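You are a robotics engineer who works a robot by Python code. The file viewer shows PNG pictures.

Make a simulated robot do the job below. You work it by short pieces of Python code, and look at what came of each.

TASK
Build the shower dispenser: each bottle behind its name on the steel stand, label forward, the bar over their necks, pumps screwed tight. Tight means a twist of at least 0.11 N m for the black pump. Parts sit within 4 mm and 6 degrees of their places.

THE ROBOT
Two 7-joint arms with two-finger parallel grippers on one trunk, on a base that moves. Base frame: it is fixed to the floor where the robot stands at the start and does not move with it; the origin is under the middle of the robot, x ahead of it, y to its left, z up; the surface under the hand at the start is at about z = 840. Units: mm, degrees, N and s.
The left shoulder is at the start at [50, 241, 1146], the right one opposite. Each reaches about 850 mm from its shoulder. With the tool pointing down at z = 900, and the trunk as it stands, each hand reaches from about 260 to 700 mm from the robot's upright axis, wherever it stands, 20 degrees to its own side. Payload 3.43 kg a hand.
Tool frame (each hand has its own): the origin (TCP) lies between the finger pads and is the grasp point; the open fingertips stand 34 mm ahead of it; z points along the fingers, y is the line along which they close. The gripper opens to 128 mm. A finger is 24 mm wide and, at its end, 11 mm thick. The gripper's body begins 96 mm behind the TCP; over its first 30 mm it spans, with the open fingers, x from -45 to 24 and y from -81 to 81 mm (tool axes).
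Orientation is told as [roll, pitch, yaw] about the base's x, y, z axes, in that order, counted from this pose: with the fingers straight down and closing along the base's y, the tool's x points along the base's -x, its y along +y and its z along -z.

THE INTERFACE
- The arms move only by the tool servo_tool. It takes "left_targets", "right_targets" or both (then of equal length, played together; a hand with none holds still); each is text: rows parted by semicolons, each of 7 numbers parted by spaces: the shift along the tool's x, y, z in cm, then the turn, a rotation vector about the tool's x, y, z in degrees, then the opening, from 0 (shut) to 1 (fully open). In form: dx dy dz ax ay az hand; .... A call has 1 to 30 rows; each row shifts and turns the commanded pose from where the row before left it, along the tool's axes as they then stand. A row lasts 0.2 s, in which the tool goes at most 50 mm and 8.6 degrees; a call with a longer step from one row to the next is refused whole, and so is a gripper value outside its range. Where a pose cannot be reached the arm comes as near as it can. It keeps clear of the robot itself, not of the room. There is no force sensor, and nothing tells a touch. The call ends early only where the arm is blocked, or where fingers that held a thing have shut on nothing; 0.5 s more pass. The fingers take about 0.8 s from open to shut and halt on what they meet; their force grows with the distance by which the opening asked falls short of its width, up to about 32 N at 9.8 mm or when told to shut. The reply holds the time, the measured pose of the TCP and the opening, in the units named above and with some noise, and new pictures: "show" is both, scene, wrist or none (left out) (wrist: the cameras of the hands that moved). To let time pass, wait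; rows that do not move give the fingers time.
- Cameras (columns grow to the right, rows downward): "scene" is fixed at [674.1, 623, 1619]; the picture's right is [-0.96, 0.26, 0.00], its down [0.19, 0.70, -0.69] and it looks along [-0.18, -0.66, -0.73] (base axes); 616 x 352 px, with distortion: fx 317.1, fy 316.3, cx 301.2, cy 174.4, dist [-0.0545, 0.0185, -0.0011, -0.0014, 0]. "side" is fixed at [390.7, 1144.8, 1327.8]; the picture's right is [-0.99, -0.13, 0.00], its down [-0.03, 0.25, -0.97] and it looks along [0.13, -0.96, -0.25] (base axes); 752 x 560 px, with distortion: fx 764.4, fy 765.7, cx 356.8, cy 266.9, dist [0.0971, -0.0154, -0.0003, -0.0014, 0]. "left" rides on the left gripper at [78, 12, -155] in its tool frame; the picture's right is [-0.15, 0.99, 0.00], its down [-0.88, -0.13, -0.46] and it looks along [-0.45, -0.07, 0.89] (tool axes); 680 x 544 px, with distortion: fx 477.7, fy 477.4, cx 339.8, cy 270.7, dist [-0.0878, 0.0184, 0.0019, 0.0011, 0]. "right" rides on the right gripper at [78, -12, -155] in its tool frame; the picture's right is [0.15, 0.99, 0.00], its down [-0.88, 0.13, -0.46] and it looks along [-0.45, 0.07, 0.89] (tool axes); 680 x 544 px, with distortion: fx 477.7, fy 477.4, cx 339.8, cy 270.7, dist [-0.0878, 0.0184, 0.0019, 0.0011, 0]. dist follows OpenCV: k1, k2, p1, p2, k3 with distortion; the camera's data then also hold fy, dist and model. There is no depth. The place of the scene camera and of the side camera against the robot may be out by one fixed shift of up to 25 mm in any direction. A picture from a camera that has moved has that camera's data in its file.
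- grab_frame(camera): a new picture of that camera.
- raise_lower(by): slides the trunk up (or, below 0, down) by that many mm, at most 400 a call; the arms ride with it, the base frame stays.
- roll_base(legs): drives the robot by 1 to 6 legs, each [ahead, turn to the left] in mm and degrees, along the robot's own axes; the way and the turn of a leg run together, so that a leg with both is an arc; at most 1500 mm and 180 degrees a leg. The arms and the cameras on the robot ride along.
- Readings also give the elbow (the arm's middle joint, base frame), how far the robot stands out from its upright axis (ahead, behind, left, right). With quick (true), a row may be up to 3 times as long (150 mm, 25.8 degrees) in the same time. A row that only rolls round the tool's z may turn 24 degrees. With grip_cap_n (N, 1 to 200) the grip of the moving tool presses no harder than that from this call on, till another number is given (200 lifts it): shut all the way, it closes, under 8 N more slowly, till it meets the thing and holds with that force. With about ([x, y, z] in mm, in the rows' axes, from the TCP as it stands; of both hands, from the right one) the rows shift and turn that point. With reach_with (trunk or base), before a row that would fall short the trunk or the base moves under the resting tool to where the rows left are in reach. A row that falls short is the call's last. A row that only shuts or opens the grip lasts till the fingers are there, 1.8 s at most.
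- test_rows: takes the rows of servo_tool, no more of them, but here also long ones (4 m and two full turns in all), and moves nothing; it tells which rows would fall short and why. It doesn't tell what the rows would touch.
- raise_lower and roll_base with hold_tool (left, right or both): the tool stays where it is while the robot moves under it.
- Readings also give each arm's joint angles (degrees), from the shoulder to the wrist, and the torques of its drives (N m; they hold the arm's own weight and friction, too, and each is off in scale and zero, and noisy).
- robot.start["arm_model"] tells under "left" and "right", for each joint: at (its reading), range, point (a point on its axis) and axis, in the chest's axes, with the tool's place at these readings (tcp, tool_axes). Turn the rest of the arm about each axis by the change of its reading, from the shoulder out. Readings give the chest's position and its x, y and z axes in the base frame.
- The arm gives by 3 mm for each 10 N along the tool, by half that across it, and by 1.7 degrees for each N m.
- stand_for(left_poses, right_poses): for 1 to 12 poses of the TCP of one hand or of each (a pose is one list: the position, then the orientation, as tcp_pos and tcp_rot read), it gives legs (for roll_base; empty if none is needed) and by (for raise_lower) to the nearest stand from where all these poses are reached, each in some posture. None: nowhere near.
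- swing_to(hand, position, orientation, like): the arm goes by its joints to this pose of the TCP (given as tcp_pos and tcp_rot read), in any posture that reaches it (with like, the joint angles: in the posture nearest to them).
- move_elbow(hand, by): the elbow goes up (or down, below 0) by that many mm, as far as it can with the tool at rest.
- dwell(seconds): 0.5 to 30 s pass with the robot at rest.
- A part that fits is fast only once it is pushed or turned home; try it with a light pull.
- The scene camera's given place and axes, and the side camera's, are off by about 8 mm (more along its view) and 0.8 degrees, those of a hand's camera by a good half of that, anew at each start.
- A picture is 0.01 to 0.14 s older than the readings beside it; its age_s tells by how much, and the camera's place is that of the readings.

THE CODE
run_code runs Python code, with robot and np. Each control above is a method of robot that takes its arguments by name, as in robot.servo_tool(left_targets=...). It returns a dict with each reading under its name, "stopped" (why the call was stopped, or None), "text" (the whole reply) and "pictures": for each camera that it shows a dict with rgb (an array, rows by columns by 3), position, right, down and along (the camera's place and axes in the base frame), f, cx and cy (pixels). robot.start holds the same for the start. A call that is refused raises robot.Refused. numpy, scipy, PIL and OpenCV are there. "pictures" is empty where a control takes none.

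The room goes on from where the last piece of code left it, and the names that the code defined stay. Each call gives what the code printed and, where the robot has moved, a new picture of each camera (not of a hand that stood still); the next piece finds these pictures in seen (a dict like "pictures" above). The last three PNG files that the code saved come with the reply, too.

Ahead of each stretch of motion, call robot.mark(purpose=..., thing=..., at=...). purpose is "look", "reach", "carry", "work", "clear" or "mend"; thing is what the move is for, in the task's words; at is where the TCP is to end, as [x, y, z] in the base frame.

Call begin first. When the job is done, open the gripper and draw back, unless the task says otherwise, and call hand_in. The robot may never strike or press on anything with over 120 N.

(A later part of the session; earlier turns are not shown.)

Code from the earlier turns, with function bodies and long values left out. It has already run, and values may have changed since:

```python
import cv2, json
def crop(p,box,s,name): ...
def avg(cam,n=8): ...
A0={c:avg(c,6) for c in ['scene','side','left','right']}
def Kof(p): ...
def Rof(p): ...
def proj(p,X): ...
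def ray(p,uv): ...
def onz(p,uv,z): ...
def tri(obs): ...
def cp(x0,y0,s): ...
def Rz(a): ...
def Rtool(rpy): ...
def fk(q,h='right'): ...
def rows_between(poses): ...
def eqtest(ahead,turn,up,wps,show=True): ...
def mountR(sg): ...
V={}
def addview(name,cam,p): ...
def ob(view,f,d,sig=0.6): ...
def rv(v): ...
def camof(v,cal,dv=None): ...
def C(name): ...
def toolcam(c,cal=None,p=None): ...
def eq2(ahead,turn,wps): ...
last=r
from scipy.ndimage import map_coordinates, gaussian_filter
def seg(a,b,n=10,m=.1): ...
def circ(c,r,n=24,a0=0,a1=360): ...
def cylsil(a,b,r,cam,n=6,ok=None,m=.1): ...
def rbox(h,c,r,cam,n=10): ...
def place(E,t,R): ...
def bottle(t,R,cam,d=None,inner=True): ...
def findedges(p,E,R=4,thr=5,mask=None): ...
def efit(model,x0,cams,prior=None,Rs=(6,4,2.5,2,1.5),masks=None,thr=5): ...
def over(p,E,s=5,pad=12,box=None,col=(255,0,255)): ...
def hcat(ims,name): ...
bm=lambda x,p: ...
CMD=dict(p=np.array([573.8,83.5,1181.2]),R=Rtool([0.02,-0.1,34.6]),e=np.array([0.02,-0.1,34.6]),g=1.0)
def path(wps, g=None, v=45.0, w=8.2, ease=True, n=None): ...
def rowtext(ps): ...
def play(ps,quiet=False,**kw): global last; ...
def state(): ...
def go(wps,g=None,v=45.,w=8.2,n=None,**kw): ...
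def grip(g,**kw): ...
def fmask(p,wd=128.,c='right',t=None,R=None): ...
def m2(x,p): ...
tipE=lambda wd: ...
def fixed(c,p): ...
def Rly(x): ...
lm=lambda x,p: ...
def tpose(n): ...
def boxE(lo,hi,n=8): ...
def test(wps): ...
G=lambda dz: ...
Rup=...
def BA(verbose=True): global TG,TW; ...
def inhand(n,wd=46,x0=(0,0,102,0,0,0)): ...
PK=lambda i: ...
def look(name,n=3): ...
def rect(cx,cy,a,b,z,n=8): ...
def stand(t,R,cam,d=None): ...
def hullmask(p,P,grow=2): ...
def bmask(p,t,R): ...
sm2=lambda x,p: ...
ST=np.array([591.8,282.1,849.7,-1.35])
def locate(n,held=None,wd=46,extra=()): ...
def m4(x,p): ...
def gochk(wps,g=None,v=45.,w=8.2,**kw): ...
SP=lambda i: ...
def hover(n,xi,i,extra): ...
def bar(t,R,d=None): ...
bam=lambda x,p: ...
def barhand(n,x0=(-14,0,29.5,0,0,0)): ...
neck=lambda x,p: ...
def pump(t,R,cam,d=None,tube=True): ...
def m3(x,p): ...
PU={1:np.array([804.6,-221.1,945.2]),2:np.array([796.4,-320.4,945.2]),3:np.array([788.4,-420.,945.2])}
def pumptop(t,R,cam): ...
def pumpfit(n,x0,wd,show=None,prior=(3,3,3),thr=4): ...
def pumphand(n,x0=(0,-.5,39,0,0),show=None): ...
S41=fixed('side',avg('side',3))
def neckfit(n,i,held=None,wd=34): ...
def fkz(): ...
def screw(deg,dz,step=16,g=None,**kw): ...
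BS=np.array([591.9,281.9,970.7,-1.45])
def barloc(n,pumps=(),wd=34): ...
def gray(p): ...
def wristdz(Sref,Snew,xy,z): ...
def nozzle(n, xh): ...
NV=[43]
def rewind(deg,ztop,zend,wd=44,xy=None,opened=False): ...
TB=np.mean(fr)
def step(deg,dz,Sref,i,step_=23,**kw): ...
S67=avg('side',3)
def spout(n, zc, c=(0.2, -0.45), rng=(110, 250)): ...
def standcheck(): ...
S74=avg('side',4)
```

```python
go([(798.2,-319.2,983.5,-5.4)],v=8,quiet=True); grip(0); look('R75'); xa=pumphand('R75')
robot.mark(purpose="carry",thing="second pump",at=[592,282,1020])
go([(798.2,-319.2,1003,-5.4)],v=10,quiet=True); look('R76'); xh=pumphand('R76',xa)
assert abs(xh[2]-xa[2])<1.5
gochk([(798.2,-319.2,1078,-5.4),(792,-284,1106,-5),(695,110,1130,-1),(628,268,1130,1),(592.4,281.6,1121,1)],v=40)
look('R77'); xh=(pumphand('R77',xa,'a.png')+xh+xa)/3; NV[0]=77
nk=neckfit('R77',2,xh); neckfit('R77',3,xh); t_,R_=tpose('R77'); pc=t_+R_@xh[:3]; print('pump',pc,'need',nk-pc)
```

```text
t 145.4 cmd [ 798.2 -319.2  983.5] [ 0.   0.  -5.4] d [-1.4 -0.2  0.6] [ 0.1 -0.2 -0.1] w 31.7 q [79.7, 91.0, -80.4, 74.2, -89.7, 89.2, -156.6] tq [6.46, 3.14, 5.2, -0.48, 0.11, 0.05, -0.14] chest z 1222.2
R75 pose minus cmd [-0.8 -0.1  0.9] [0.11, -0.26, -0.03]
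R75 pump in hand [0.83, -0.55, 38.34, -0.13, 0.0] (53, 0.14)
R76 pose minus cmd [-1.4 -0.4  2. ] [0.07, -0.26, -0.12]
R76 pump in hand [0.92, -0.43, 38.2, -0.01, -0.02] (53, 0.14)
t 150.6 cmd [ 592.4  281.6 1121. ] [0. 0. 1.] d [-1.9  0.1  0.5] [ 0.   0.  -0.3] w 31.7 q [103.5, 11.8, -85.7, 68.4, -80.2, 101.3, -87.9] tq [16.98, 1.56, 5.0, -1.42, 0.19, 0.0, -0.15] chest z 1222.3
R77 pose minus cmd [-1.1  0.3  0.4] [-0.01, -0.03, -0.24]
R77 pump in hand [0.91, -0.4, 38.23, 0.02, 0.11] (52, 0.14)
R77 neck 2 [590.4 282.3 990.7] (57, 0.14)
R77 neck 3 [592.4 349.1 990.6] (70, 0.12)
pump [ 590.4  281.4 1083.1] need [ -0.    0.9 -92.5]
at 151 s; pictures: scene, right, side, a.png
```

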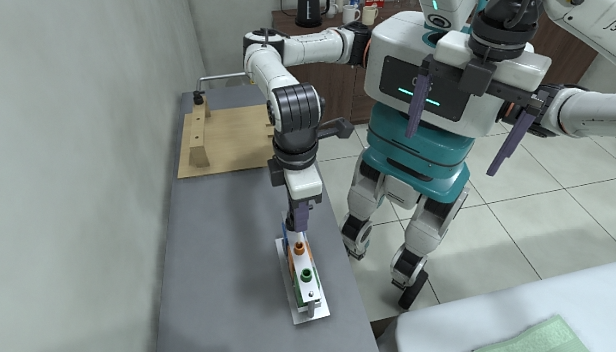

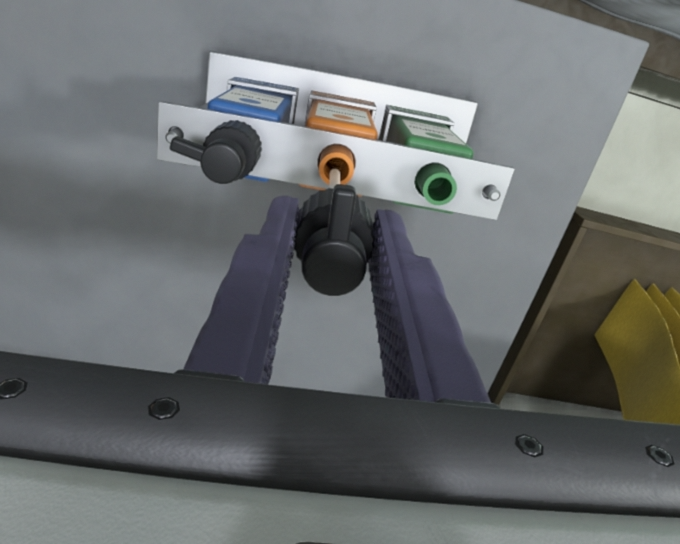

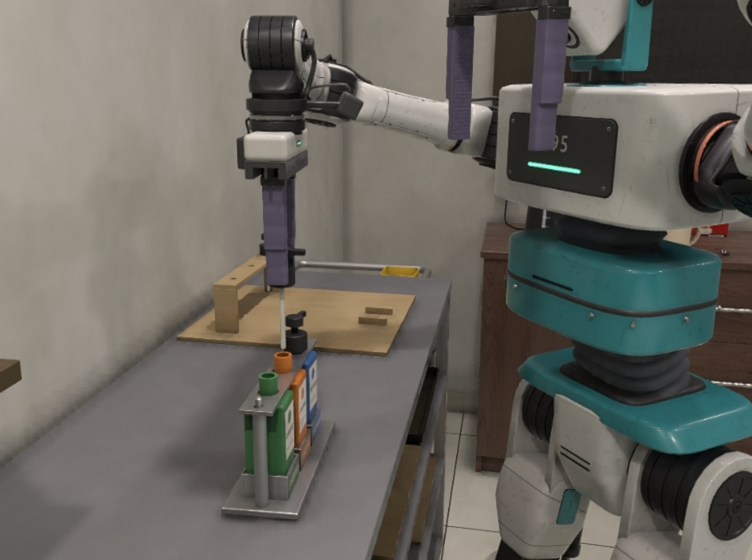

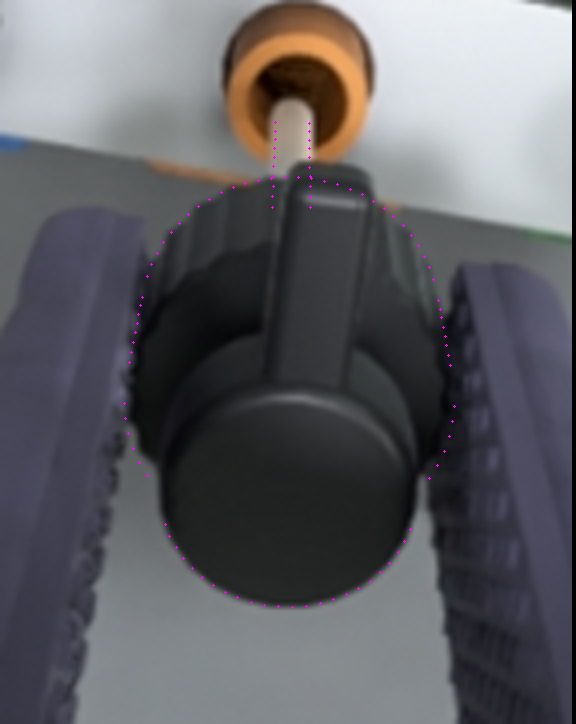

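```python
P_=lambda x,y,z,a:(np.array([x,y,z],float),Rtool([0,0,a]),CMD['g'],np.array([0,0,a],float))
def lower(cx,cy,yaw,zend=1018):
    play([P_(cx,cy,z,yaw) for z in (1114,1100,1080,1058,1041,1032,1027,1023,1020,zend)]); print('fk',fkz())
def stroke(deg,xy=None,**kw):
    x,y,z=CMD['p']; a=CMD['e'][2]; x,y=xy or (x,y); n=int(np.ceil((deg-16)/23.5)); A=[8]+[8+(deg-16)*(i+1)/n for i in range(n)]+[deg]
    ps=[P_(x,y,z-3*d/360,a-d) for d in A]
    t=robot.test_rows(right_targets=rowtext(ps))['text']; assert t.startswith('every'),t
    play(ps,**kw); print('fk',fkz())
lower(592.1,282.4,1); z1=fkz()[2]; S78=avg('side',3); look('R78'); pumphand('R78',xh)
assert 1018.5<z1<1022
robot.mark(purpose="work",thing="second pump",at=[592,282,1016])
stroke(252,(591.7,282.2),grip_cap_n=12); print('sunk',wristdz(S78,avg('side',3),SP(2)[:2],1019)); look('R79'); pumphand('R79',xh); print(nozzle('R79',xh))
```

```text
t 152.9 cmd [ 592.1  282.4 1018. ] [0. 0. 1.] d [-0.7  0.2  1.3] [ 0.   0.  -0.3] w 31.7 q [94.9, 13.7, -91.4, 73.8, -85.4, 91.1, -86.0] tq [14.48, 0.6, 3.98, -0.81, 0.26, -0.1, -0.14] chest z 1223.2
fk [ 591.4  282.7 1020.5]
R78 pose minus cmd [0.  0.4 1.2] [-0.0, -0.05, -0.23]
R78 pump in hand [0.71, -0.42, 38.66, -0.03, 0.01] (54, 0.13)
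t 155.9 cmd [ 591.7  282.2 1015.9] [   0.    0. -251.] d [-1.   0.4  2.6] [-0.1 -0.1  0.2] w 32.2 q [100.3, 13.2, -100.0, 74.0, -78.3, 85.5, 164.9] tq [15.76, 0.45, 3.35, -1.07, 0.21, -0.04, -0.05] chest z 1221.2
fk [ 591.6  282.6 1017.5]
sunk -2.34
R79 pose minus cmd [-1.3  0.5  2.2] [0.1, -0.03, 0.24]
R79 pump in hand [1.14, -0.53, 37.87, -0.09, 0.17] (49, 0.14)
1.0
at 156 s; pictures: scene, right, side
```

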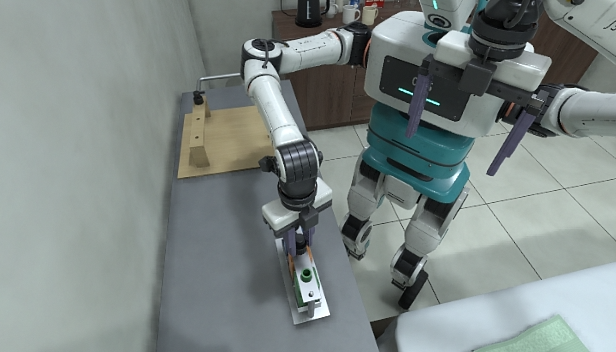

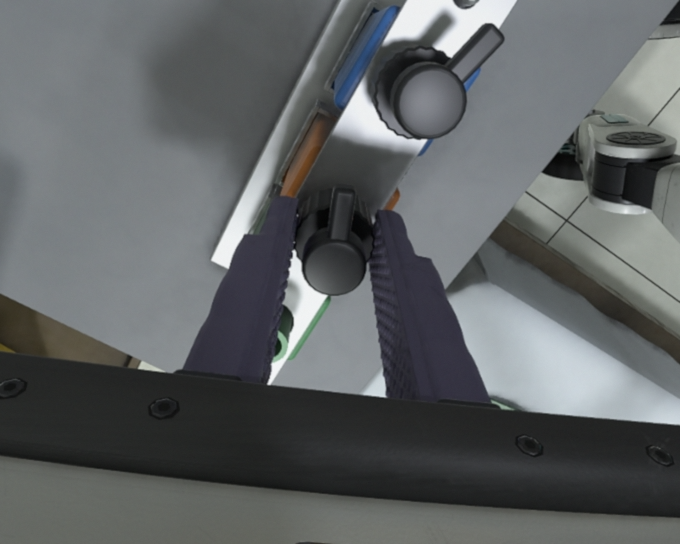

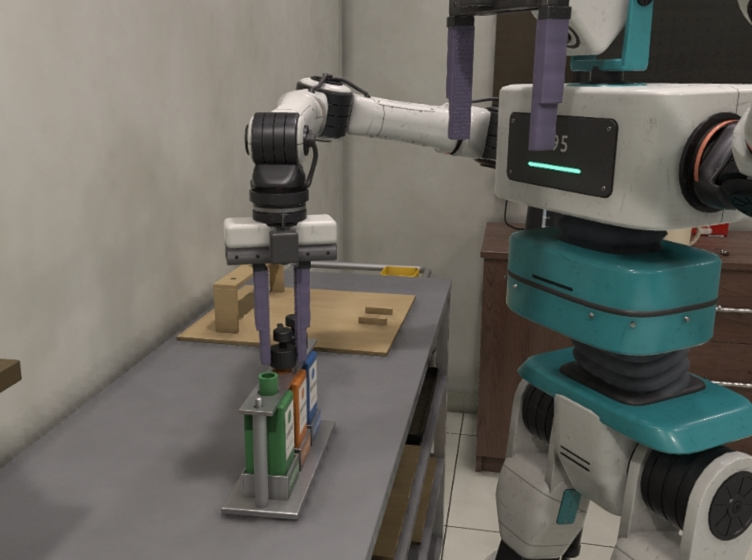

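```python
rewind(333,1066,1019.5,xy=(591.8,282.2)); look('R80')
xp=pumpfit('R80',[591.3,282.4,979.3],44,prior=(3,3,1)); assert np.linalg.norm((xp-V['R80']['t'])[:2])<2.5
grip(0,quiet=True); S80=avg('side',3)
stroke(332); print('sunk',wristdz(S80,avg('side',3),SP(2)[:2],1019)); look('R81'); xh=pumphand('R81',[0.3,-.5,40,0,0]); print(nozzle('R81',xh))
```

```text
t 161.0 cmd [ 591.8  282.2 1019.5] [ 0.  0. 82.] d [-1.4  1.5 -0.6] [ 0.  -0.1 -0.2] w 44.4 q [92.1, 13.8, -87.2, 73.9, -88.9, 93.6, -166.9] tq [17.18, 1.06, 4.83, -0.07, -0.04, -0.07, -0.05] chest z 1223.6
R80 pose minus cmd [-1.9  1.2 -0.2] [0.13, 0.04, -0.16]
R80 pump [590.41, 282.27, 978.93] [0.1 0.2 0.4] (61, 0.18) minus tool [  0.5  -1.1 -40.4]
t 166.5 cmd [ 591.8  282.2 1016.7] [   0.    0. -250.] d [-0.5 -0.3 -0.3] [-0.2 -0.3 -0.1] w 32.6 q [94.6, 14.1, -91.4, 74.6, -85.7, 90.6, 165.2] tq [17.34, -0.02, 4.84, -0.5, 0.61, 0.17, -0.13] chest z 1221.9
fk [ 590.4  281.8 1016.2]
sunk -2.96
R81 pose minus cmd [-1.2  0.1 -0.4] [0.41, -0.07, -0.11]
R81 pump in hand [1.08, -0.51, 39.3, -0.06, 0.17] (49, 0.12)
-25.0
at 167 s; pictures: scene, side
```

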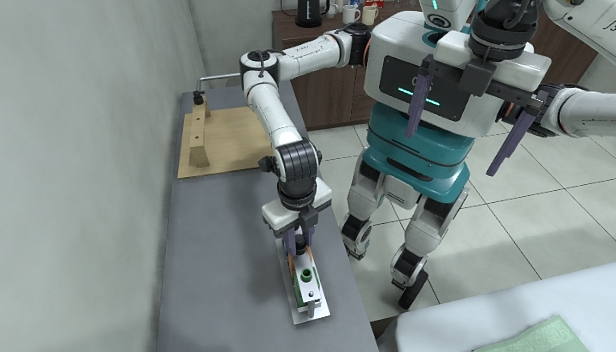

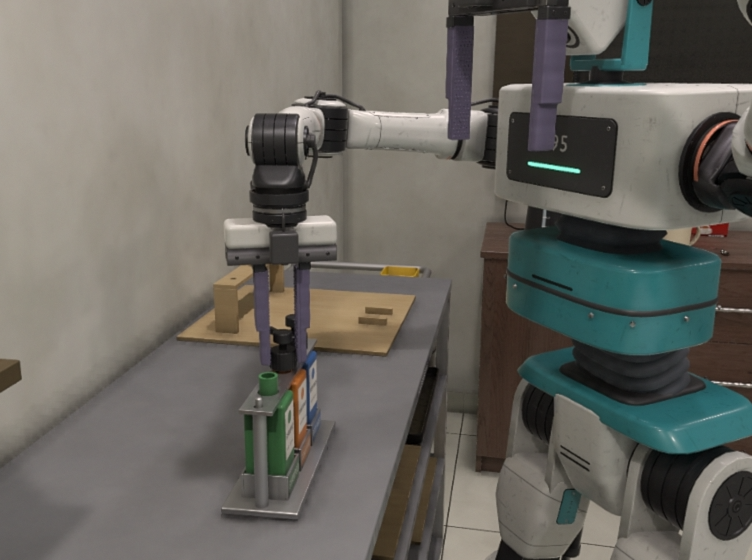

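```python
def tighten(i,free):
    grip(0,quiet=True); Sr=avg('side',3); stroke(free); res=[]
    for k in range(12):
        tw=step(11,-0.05,Sr,i,6); th,az=spout('R%d'%NV[0],41); res.append((tw,az)); print('    spout',th,az)
        if th<158: print('slip room used'); break
        if len(res)>=3 and abs((res[-1][1]-res[-3][1]+180)%360-180)<2.5 and np.mean([r[0] for r in res[-3:]])>0.15: print('tight'); break
    hcat([V['R%d'%j]['p']['rgb'][150:370,250:420] for j in range(NV[0]-k,NV[0]+1)],'b.png')
rewind(219,1063,1017,xy=(591.9,282.1)); look('R82'); NV[0]=82
xp=pumpfit('R82',[591,282.3,976.2],44,prior=(3,3,1)); assert np.linalg.norm((xp-V['R82']['t'])[:2])<2.5
tighten(2,124)
```

```text
t 170.7 cmd [ 591.9  282.1 1017. ] [  0.   0. -31.] d [-1.6  0.2 -0.6] [-0.1  0.   0. ] w 44.1 q [91.3, 13.8, -86.2, 74.1, -89.8, 94.3, -53.8] tq [17.48, 1.03, 4.94, 0.12, 0.04, -0.09, -0.05] chest z 1221.9
R82 pose minus cmd [-1.2  0.3  0.2] [-0.08, 0.05, -0.01]
R82 pump [591.72, 282.77, 975.64] [0.2 0.1 0.3] (75, 0.24) minus tool [  1.    0.4 -41.6]
t 174.2 cmd [ 591.9  282.1 1016. ] [   0.    0. -155.] d [-0.2  0.7  0.5] [-0.1 -0.1 -0.1] w 31.9 q [91.1, 13.6, -86.0, 73.8, -90.0, 94.3, 70.0] tq [17.65, 0.49, 4.43, -0.22, 0.35, 0.37, 0.06] chest z 1221.9
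fk [ 590.4  282.9 1016.1]
R83 yaw -166 lag 0.5 j7 80.5 twist 0.26 j1 17.37 w 31.9 fk [ 592.   284.3 1015.4] sunk -1.07
    spout 190.0 -175.5
R84 yaw -177 lag 0.1 j7 92.1 twist 0.18 j1 17.97 w 32.6 fk [ 591.6  283.9 1014.8] sunk -1.26
    spout 184.0 179.1
R85 yaw -188 lag 0.0 j7 103.1 twist 0.16 j1 17.51 w 32.6 fk [ 591.5  284.  1014.9] sunk -1.35
    spout 173.8 178.3
R86 yaw -199 lag 0.2 j7 113.7 twist 0.24 j1 17.48 w 32.3 fk [ 591.9  284.  1014.9] sunk -1.29
    spout 163.0 178.3
tight
at 177 s; pictures: scene, right, side, b.png
```

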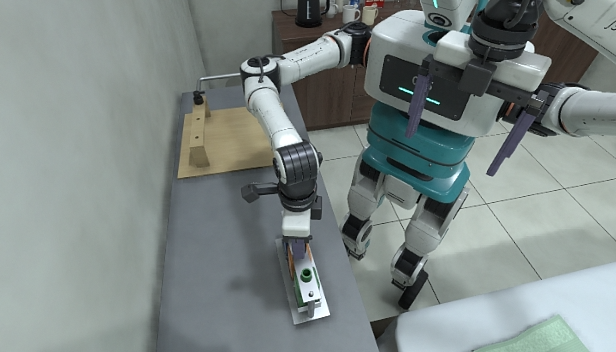

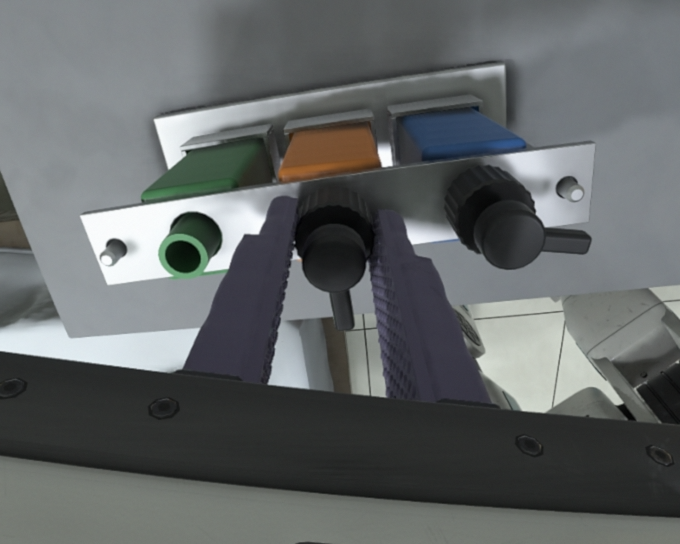

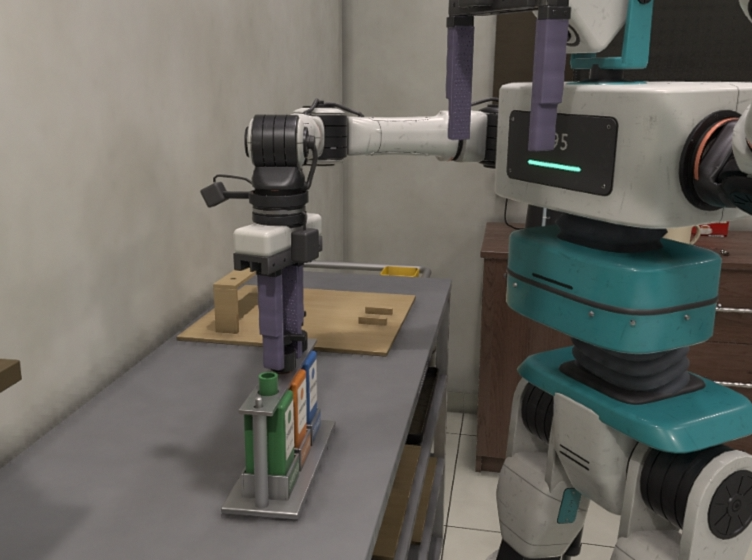

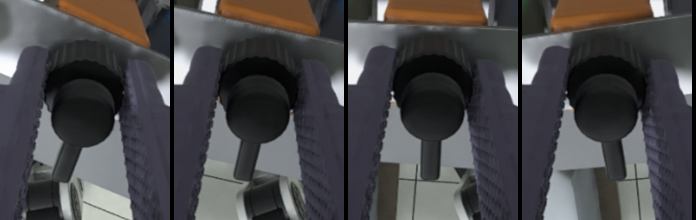

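```python
robot.mark(purpose="clear",thing="second pump",at=[592,282,1016])
grip(46/128,quiet=True,grip_cap_n=200)
robot.mark(purpose="reach",thing="third pump",at=[789,-420,984])
ps=path([(592,282,1066,-194),(606,245,1084,-176),(690,-60,1080,-98),(780,-400,1052,-22),(789.6,-419.6,1025,-16),(789.6,-419.6,995,-16)],w=8.5)
ps=[(a,b,46/128 if i<5 else 52/128,e) for i,(a,b,_,e) in enumerate(ps)]
t=robot.test_rows(right_targets=rowtext(ps))['text']; assert t.startswith('every'),t
play(ps); look('R87'); NV[0]=87
xp=pumpfit('R87',[788.6,-420,945.3],52,prior=(3,3,.7))
```

```text
t 183.4 cmd [ 789.6 -419.6  995. ] [  0.   0. -16.] d [-0.6  0.5 -2.1] [0.  0.1 0. ] w 52.2 q [80.6, 94.3, -79.9, 60.4, -89.8, 91.0, -163.1] tq [5.32, 3.21, 4.51, 0.04, -0.05, -0.07, -0.05] chest z 1220.4
R87 pose minus cmd [ 0.1  0.4 -1.7] [-0.01, 0.04, -0.01]
R87 pump [787.42, -419.37, 944.89] [0.2 0.1 0.4] (69, 0.25) minus tool [ -2.2  -0.2 -48.4]
at 183 s; pictures: scene, right, side
```

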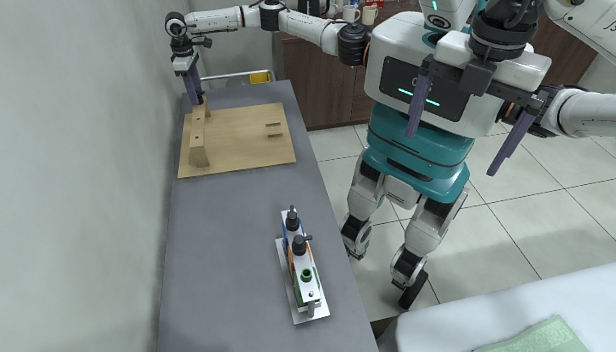

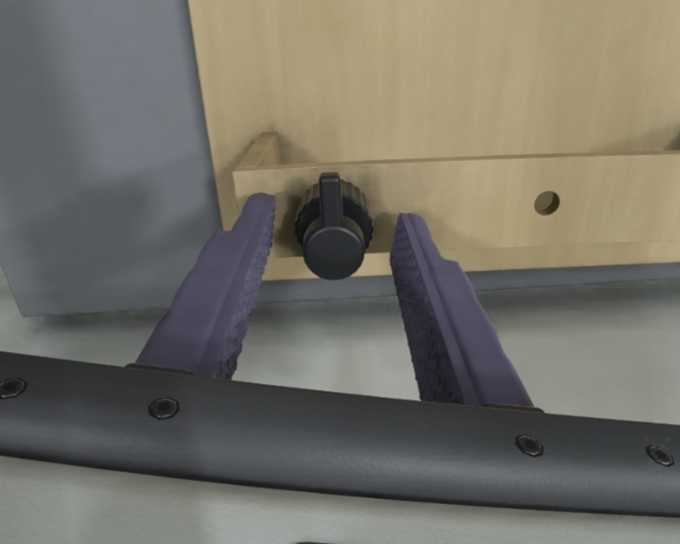

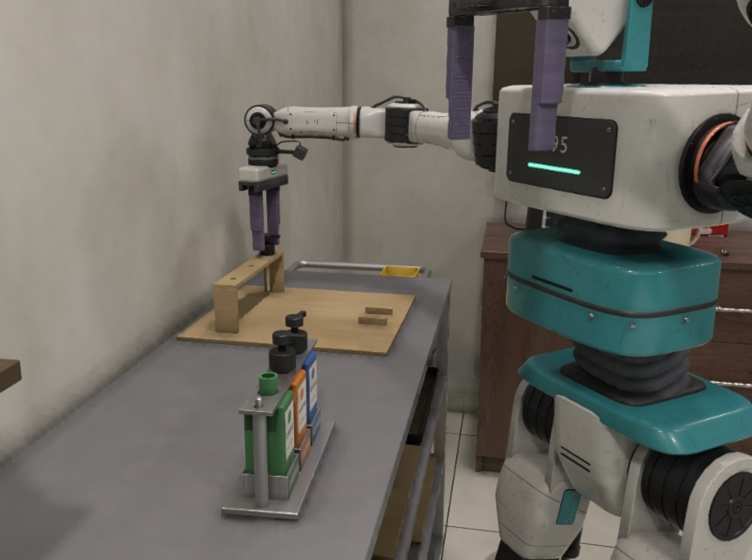

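```python
go([(787.6,-419.3,985.3,-16)],v=8,quiet=True); grip(0); look('R88'); xa=pumphand('R88')
robot.mark(purpose="carry",thing="third pump",at=[593,348,1020])
go([(787.6,-419.3,1005,-16)],v=10,quiet=True); look('R89'); xh=pumphand('R89',xa)
assert abs(xh[2]-xa[2])<1.5
gochk([(787.6,-419.3,1080,-16),(783,-384,1106,-16),(700,140,1128,-11),(630,332,1128,-9.6),(593.7,348.3,1121,-9.6)],v=42)
look('R90'); xh=(pumphand('R90',xa,'a.png')+xh+xa)/3; NV[0]=90
nk=neckfit('R90',3,xh); t_,R_=tpose('R90'); pc=t_+R_@xh[:3]; print('pump',pc,'need',nk-pc,nozzle('R90',xh))
```

```text
t 185.1 cmd [ 787.6 -419.3  985.3] [  0.   0. -16.] d [ 0.  -0.1 -1.2] [-0.2  0.   0. ] w 31.7 q [79.6, 95.0, -81.1, 61.6, -88.6, 89.1, -162.5] tq [4.73, 3.18, 4.61, -0.44, 0.05, 0.03, -0.11] chest z 1220.4
R88 pose minus cmd [-0.  -0.3 -0.3] [-0.13, -0.02, -0.11]
R88 pump in hand [-0.19, -0.56, 38.9, -0.04, 0.04] (54, 0.12)
R89 pose minus cmd [ 1.   0.4 -0. ] [-0.18, -0.04, -0.04]
R89 pump in hand [-0.58, -0.38, 39.66, 0.08, 0.1] (53, 0.12)
t 190.9 cmd [ 593.7  348.3 1121. ] [ 0.   0.  -9.6] d [-0.7  0.3 -1.2] [ 0.  -0.1 -0.1] w 31.7 q [103.4, -4.7, -85.9, 42.0, -83.2, 101.9, -87.7] tq [17.79, 1.84, 3.15, -1.13, 0.21, 0.06, -0.14] chest z 1220.4
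R90 pose minus cmd [-0.3  0.7 -0.8] [-0.0, -0.1, -0.06]
R90 pump in hand [-0.68, -0.39, 39.51, 0.06, -0.0] (50, 0.13)
R90 neck 3 [593.  349.5 990.7] (54, 0.13)
pump [ 593.9  348.5 1080.8] need [ -0.8   1.  -90.1] -8.0
at 191 s; pictures: scene, right, side, a.png
```

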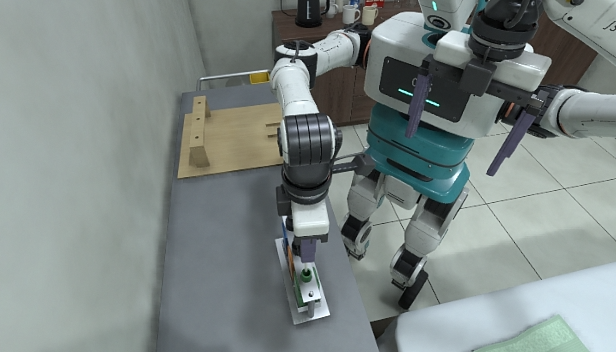

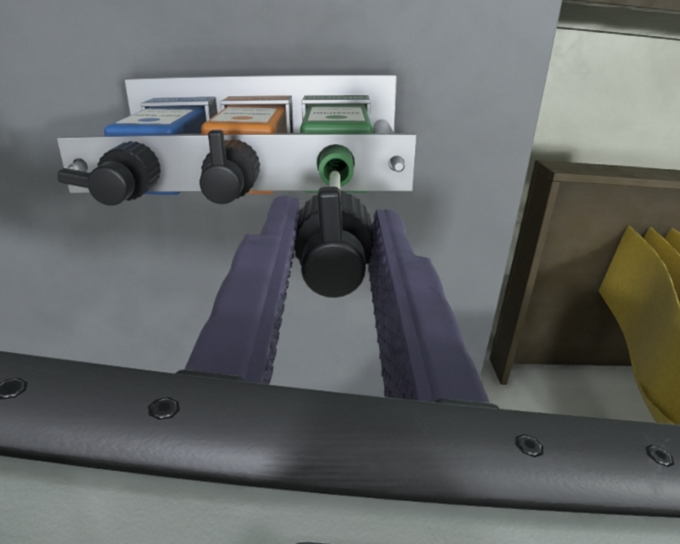

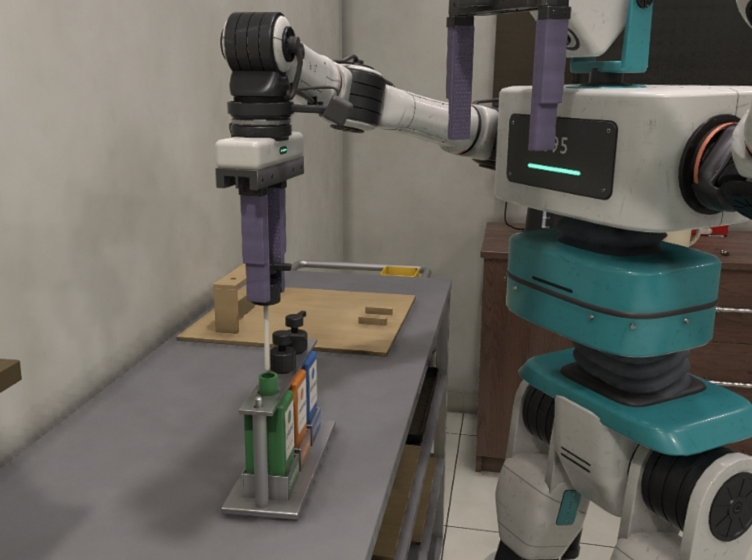

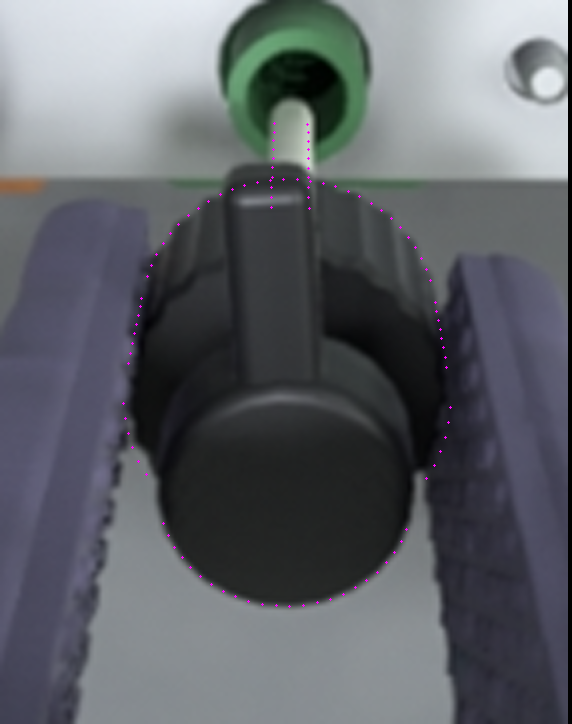

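```python
play([P_(593.1,349.1,z,-8.8) for z in (1114,1100,1080,1058,1042,1033,1028,1024,1021,1019.2)]); z1=fkz()[2]; print('fk',fkz()); S91=avg('side',3); look('R91'); pumphand('R91',xh)
assert 1019<z1<1023
robot.mark(purpose="work",thing="third pump",at=[593,349,1016])
stroke(251,(593.5,348.7),grip_cap_n=12); sk=wristdz(S91,avg('side',3),SP(3)[:2],1019); print('sunk',sk); look('R92'); pumphand('R92',xh); print(nozzle('R92',xh))
assert sk<-1.2
rewind(333,1066,1020,xy=(593.6,348.6)); look('R93')
xp=pumpfit('R93',[593.2,348.6,979.2],44,prior=(3,3,1)); assert np.linalg.norm((xp-V['R93']['t'])[:2])<2.5
grip(0,quiet=True); S93=avg('side',3)
stroke(332); print('sunk',wristdz(S93,avg('side',3),SP(3)[:2],1019)); look('R94'); xh=pumphand('R94',[0.3,-.5,40,0,0]); print(nozzle('R94',xh))
hcat([V[n]['p']['rgb'][100:380,200:470] for n in ['R92','R93','R94']],'a.png')
```

```text
t 193.0 cmd [ 593.1  349.1 1019.2] [ 0.   0.  -8.8] d [0.2 0.3 2.2] [0. 0. 0.] w 31.7 q [93.4, -1.4, -90.0, 50.4, -87.4, 92.1, -84.8] tq [16.26, 0.39, 2.84, -0.25, 0.04, -0.03, -0.07] chest z 1225.9
fk [ 591.9  350.2 1020.4]
R91 pose minus cmd [-0.6  0.4  2.5] [-0.01, -0.05, 0.06]
R91 pump in hand [-0.53, -0.41, 39.3, 0.07, 0.02] (52, 0.11)
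t 195.8 cmd [ 593.5  348.7 1017.1] [   0.     0.  -259.8] d [-0.1 -1.1 -0.6] [ 0.1 -0.2  0.3] w 31.9 q [94.6, -1.3, -93.2, 50.4, -84.3, 90.4, 165.8] tq [15.51, -0.18, 3.17, -0.48, 0.47, -0.29, -0.11] chest z 1225.9
fk [ 592.7  349.5 1017.9]
sunk -2.74
R92 pose minus cmd [-1.  -0.5  0.6] [0.16, 0.1, 0.24]
R92 pump in hand [-0.16, -0.61, 38.41, -0.08, 0.11] (47, 0.13)
-11.0
t 200.7 cmd [ 593.6  348.6 1020. ] [ 0.   0.  73.2] d [-1.2  0.3 -0.4] [-0.3  0.   0. ] w 43.8 q [92.4, -1.3, -88.2, 50.8, -89.4, 92.9, -166.4] tq [18.53, 1.18, 3.69, -0.04, -0.01, -0.04, -0.07] chest z 1225.9
R93 pose minus cmd [-1.4  0.5 -0.7] [-0.03, -0.28, -0.02]
R93 pump [593.2, 348.71, 978.44] [0.1 0.2 0.4] (65, 0.34) minus tool [  1.   -0.4 -40.9]
t 206.6 cmd [ 593.6  348.6 1017.2] [   0.     0.  -258.8] d [ 0.2 -0.3  0.5] [0.  0.2 0.2] w 32.7 q [93.1, -1.6, -90.4, 49.9, -87.4, 91.8, 164.8] tq [18.8, 0.22, 3.67, -0.68, 0.08, -0.02, -0.04] chest z 1225.9
fk [ 593.1  350.5 1016. ]
sunk -2.94
R94 pose minus cmd [-0.6  1.   0.2] [-0.15, -0.06, 0.2]
R94 pump in hand [0.43, -0.46, 39.41, 0.03, 0.07] (34, 0.14)
-39.5
at 207 s; pictures: scene, right, side, a.png
```

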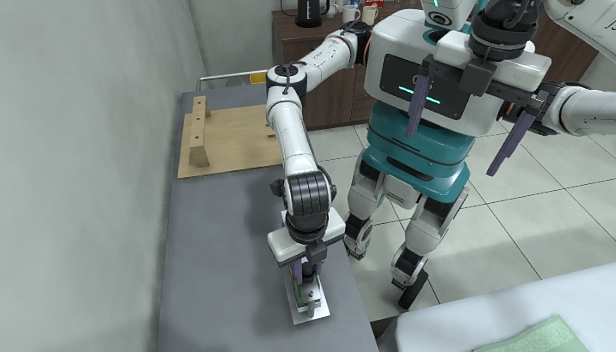

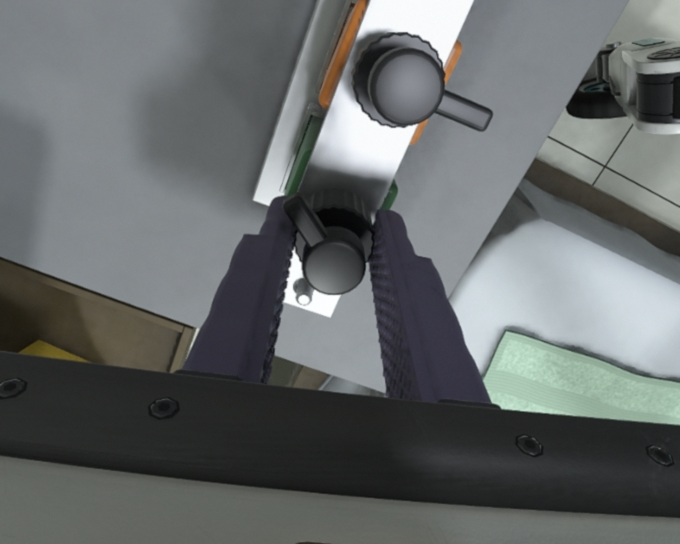

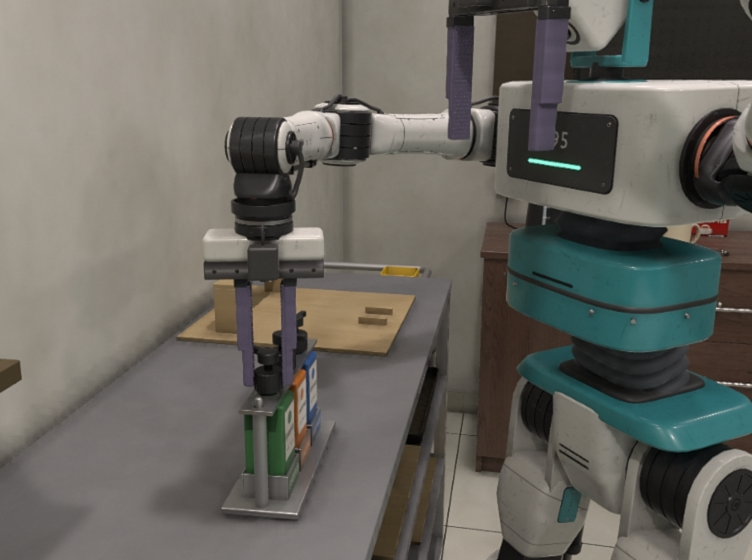

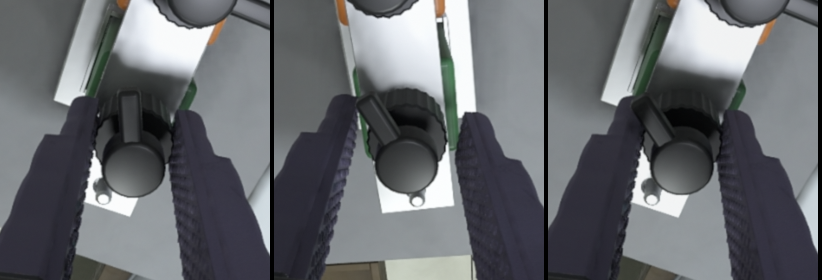

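```python
rewind(231,1063,1018,xy=(593.7,348.6)); look('R95'); NV[0]=95
xp=pumpfit('R95',[593.2,348.7,976.2],44,prior=(3,3,1)); assert np.linalg.norm((xp-V['R95']['t'])[:2])<2.5
tighten(3,131)
```

```text
t 210.6 cmd [ 593.7  348.6 1018. ] [  0.    0.  -27.8] d [-1.7  0.  -0.4] [ 0.2 -0.1  0.1] w 44.3 q [92.1, -1.0, -88.2, 51.2, -89.7, 92.6, -65.4] tq [18.11, 0.65, 3.66, -0.44, 0.02, -0.06, -0.06] chest z 1225.9
R95 pose minus cmd [-1.4  0.9 -0.6] [0.15, -0.21, 0.13]
R95 pump [593.21, 349.41, 976.02] [0.2 0.1 0.4] (74, 0.29) minus tool [  0.9  -0.1 -41.4]
t 214.1 cmd [ 593.7  348.6 1016.9] [   0.     0.  -158.8] d [-1.4  0.  -1. ] [0.  0.1 0.3] w 32.0 q [92.3, -1.1, -88.7, 50.8, -89.1, 92.4, 65.2] tq [17.99, -0.16, 4.41, -0.29, 0.55, 0.06, 0.07] chest z 1225.9
fk [ 592.9  349.5 1015.8]
R96 yaw -170 lag 0.2 j7 76.3 twist 0.27 j1 18.73 w 32.0 fk [ 593.1  349.1 1015.5] sunk -0.92
    spout 189.5 -179.0
R97 yaw -181 lag 0.2 j7 87.2 twist 0.22 j1 18.7 w 32.5 fk [ 592.8  349.6 1015. ] sunk -1.19
    spout 179.5 179.9
R98 yaw -192 lag 0.1 j7 98.3 twist 0.16 j1 18.51 w 32.0 fk [ 592.3  349.6 1015. ] sunk -1.19
    spout 168.0 -179.6
tight
at 216 s; pictures: scene, right, side, b.png
```

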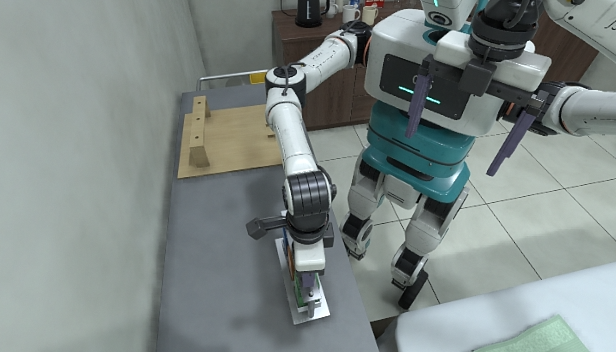

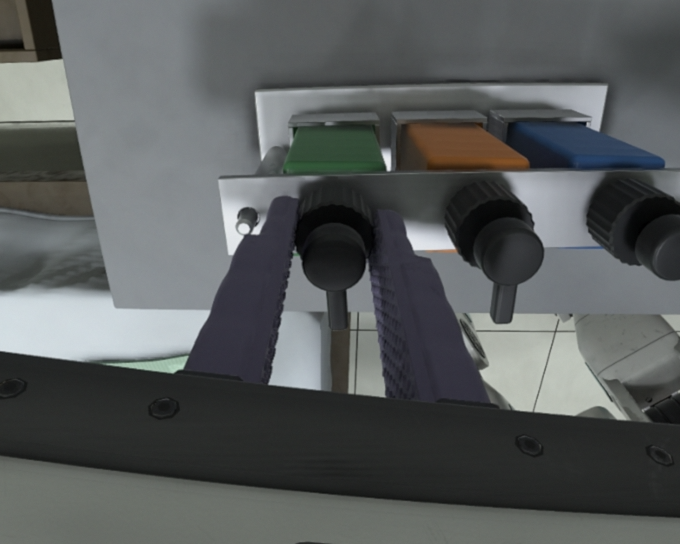

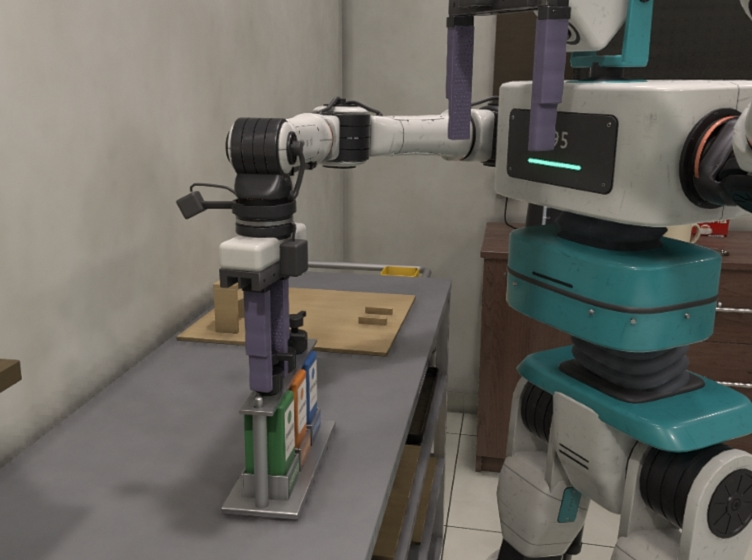

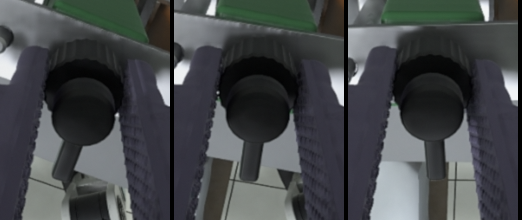

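```python
robot.mark(purpose="clear",thing="third pump",at=[600,270,1150])
grip(41/128,quiet=True,grip_cap_n=200)
ps=path([(593.7,348.6,1066,-191.8),(600,270,1150,-191.8)],v=36)
ps=[(a,b,41/128 if a[2]<1095 else 1.0,e) for a,b,_,e in ps]
t=robot.test_rows(right_targets=rowtext(ps))['text']; assert t.startswith('every'),t
play(ps); look('R99',4); addview('Lx','left',avg('left',4)); SF=fixed('side',avg('side',5)); TF=fixed('scene',avg('scene',5))
p=C('R99'); cs=[p,SF,TF,C('Lx')]; mk=[fmask(p,last['right_gripper_width']),None,None,fmask(cs[3],128,'left')]
x,sd,q=efit(lambda x,p:place(rect(0,0,44.1,117.3,0,24),np.array(x[:3]),Rz(x[3])),ST,cs,prior=[3,3,.5,2],masks=mk,Rs=(2.5,2,1.5)); print('stand',x-ST,q)
x,sd,q=efit(lambda x,p:place(rect(0,0,18.7,117.6,0,24),np.array(x[:3]),Rup(x)),[*BS,0,0],cs,prior=[3,3,3,2,2,.3],masks=mk,Rs=(2.5,2,1.5)); print('bar',x,q)
for i in (1,2,3):
    x,sd,q=efit(lambda x,p:pump(np.array(x),np.eye(3),p['position'],tube=False),[*SP(i)[:2],975.4],cs,prior=[3,3,3],masks=mk,Rs=(2.5,2,1.5)); print('pump',i,x-SP(i)[:3],q)
    x,sd,q=efit(lambda x,p:place(rbox([24,24,57.5],[0,0,57.5],4.3,Rz(x[3]).T@(p['position']-x[:3])),np.array(x[:3]),Rz(x[3])),SP(i)-[0,0,0,2],cs,prior=[2,2,1,3],masks=mk,Rs=(2,1.5,1.5)); print('  bottle',x-SP(i),q)
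hcat([cv2.resize(SF['rgb'][300:525,215:345],None,fx=4,fy=4,interpolation=cv2.INTER_CUBIC),cv2.resize(np.ascontiguousarray(cs[3]['rgb'][180:360,100:340][::-1,::-1]),None,fx=4,fy=4,interpolation=cv2.INTER_CUBIC)],'a.png')
crop(p,(120,20,520,240),3,'b.png')
```

```text
t 218.7 cmd [ 600.  270. 1150.] [   0.     0.  -191.8] d [ 0.3  1.1 -0.2] [ 0.  -0.1  0.1] w 127.9 q [105.2, 12.9, -84.0, 67.3, -79.5, 104.2, 103.0] tq [17.75, 0.66, 4.46, -1.32, 0.18, 0.13, -0.14] chest z 1226.1
R99 pose minus cmd [-0.3 -0.7 -0.4] [-0.02, 0.17, 0.05]
stand [-0.1  1.6 -0.2 -0. ] (235, 0.36)
bar [591.8 281.6 971.5  -1.9  -0.8  -0.1] (194, 0.26)
pump 1 [  1.1  -0.9 125.4] (90, 0.22)
  bottle [ 0.9 -1.2 -0.2 -3.2] (131, 0.3)
pump 2 [  0.8  -0.6 125.2] (121, 0.29)
  bottle [ 1.3  0.2 -0.6 -5.6] (165, 0.34)
pump 3 [ -0.4   1.5 126.6] (157, 0.32)
  bottle [ 0.8 -1.1 -0.7 -1.7] (172, 0.37)
at 219 s; pictures: scene, right, side, a.png, b.png
```

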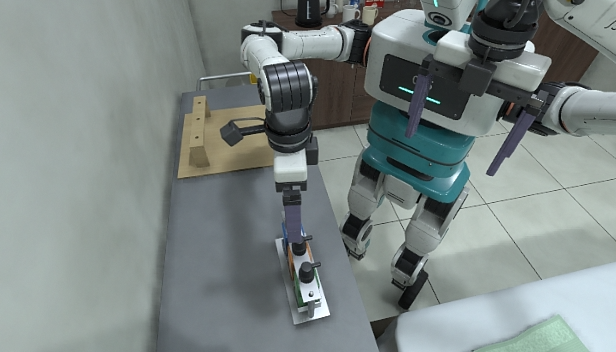

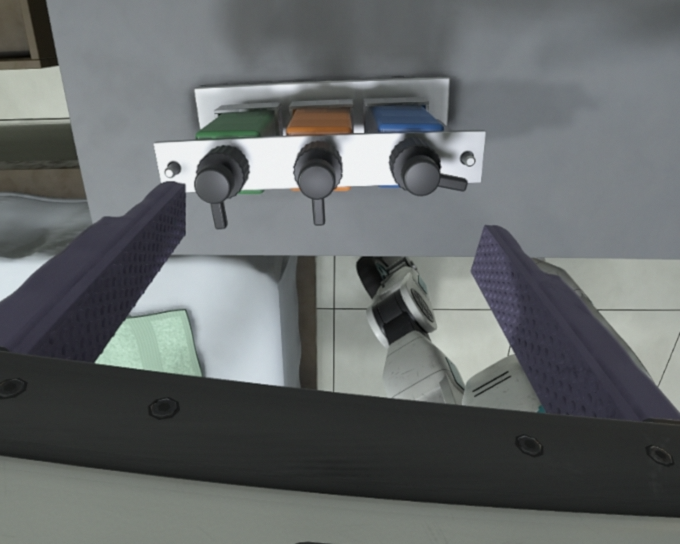

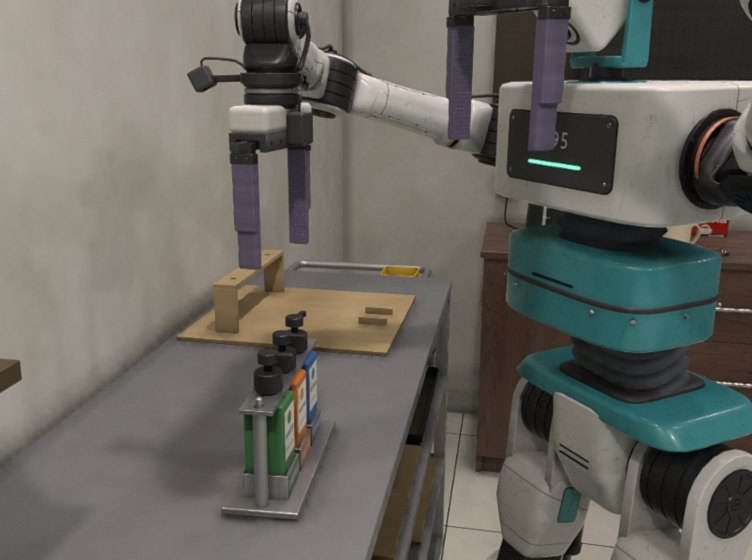

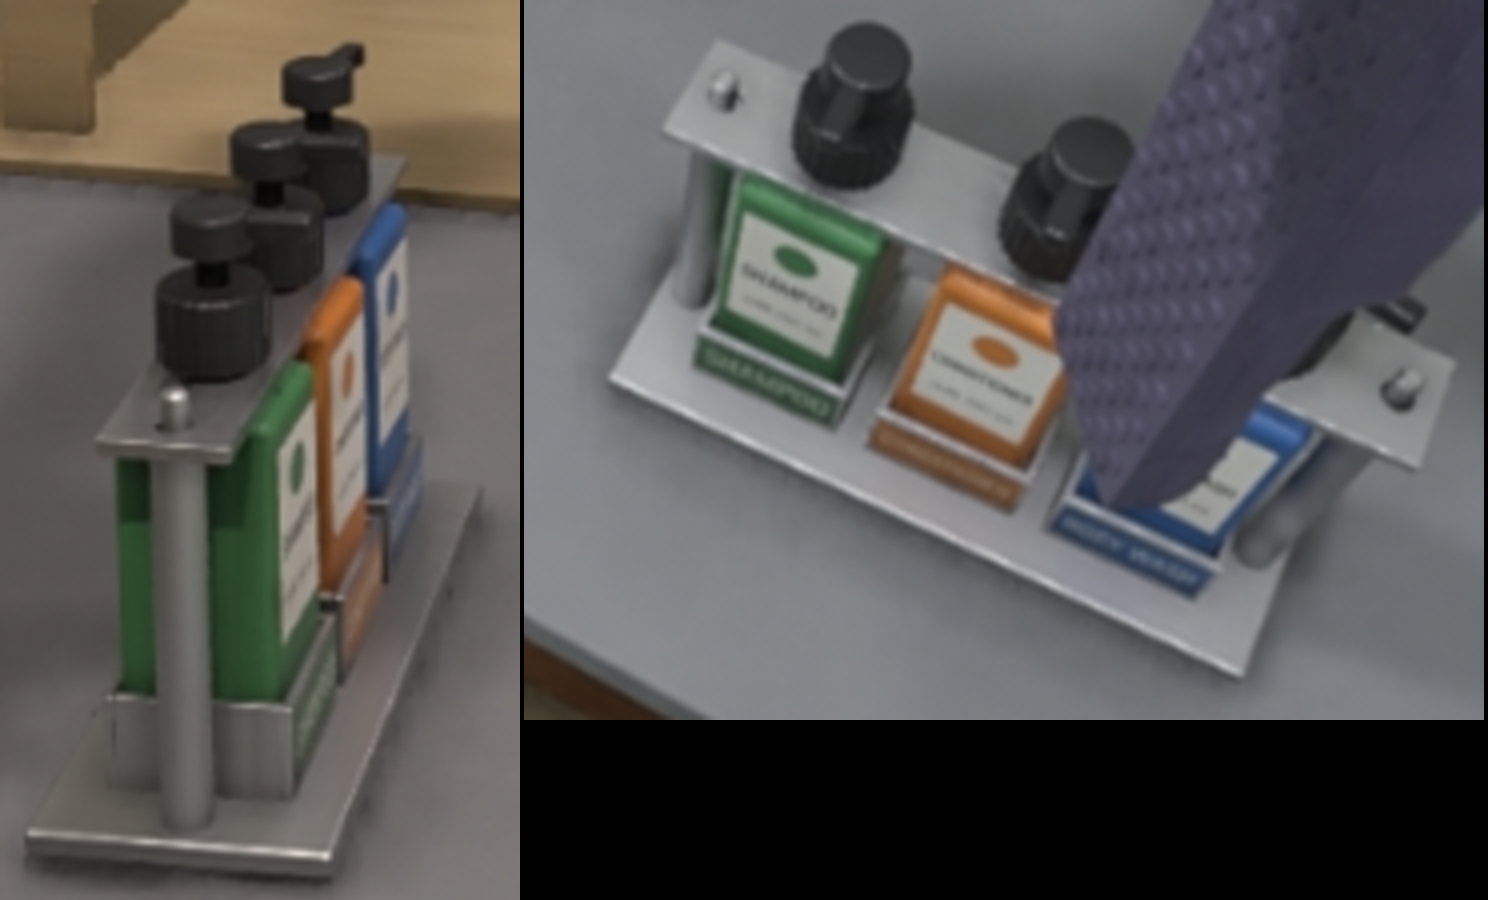

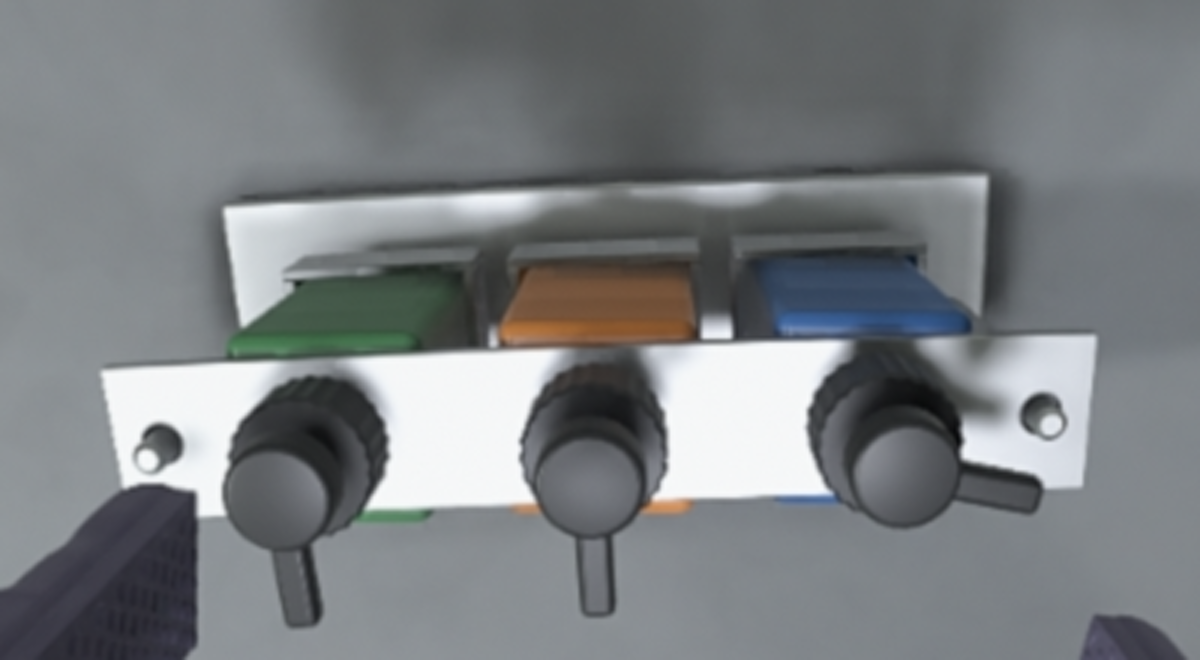

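```python
p=C('R99'); f=cp(120,20,3)
barm=hullmask(p,place(rect(0,0,18.7,117.6,0,24),np.array([591.8,281.6,971]),Rz(-1.9))[:,:3],0)
a,b=onz(p,f(223,208),849.7),onz(p,f(989,175),849.7); ys=np.degrees(np.arctan2(-(a-b)[0],(a-b)[1])); print('stand yaw',round(ys,2))
img=p['rgb'].astype(float); sat=gaussian_filter(img.max(2)-img.min(2),.5)
for nm,cols,v0 in [('green',range(243,260),193),('orange',list(range(295,300))+list(range(335,346)),191),('blue',range(382,397),187)]:
    P=[]
    for u in cols:
        vv=np.arange(v0-2.5,v0+3,.1); s=map_coordinates(sat,[vv,0*vv+u],order=3); P.append(onz(p,(u,vv[np.argmin(np.gradient(s))]),962))
    P=np.array(P); k=np.polyfit(P[:,1],P[:,0],1); print(nm,'turn vs stand',round(-np.degrees(np.arctan(k[0]))-ys,1),'front edge x',round(P[:,0].mean(),1))
# label top and bottom edges in the left camera
c=C('Lx'); mk=fmask(c,128,'left')
lab=lambda x,p:place(np.vstack([seg([-24,-18,x[4]],[-24,18,x[4]],14),seg([-24,-18,x[5]],[-24,18,x[5]],14),seg([-24,-19,x[4]],[-24,-19,x[5]],10),seg([-24,19,x[4]],[-24,19,x[5]],10)]),np.array(x[:3]),Rz(x[3]))
for i in (2,3):
    x,sd,q=efit(lab,[*SP(i),45,105],[c,SF],prior=[1.5,1.5,.3,5,4,4],masks=[mk,None],Rs=(3,2.5,2,1.5)); print(i,x[:4]-SP(i),x[4:],sd[3].round(1),q)
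hcat([cv2.resize(S_['rgb'][305:430,230:330],None,fx=7,fy=7,interpolation=cv2.INTER_CUBIC) for S_ in (S41,SF)],'a.png')
```

```text
stand yaw -1.2
green turn vs stand -2.2 front edge x 570.0
orange turn vs stand -2.1 front edge x 568.7
blue turn vs stand -2.0 front edge x 568.3
2 [-0.2  1.5  0.  -2.9] [ 45.  106.2] 0.6 (86, 0.22)
3 [-0.4  1.6  0.  -2.2] [ 45.  106.2] 0.5 (96, 0.22)
at 219 s; pictures: a.png
```

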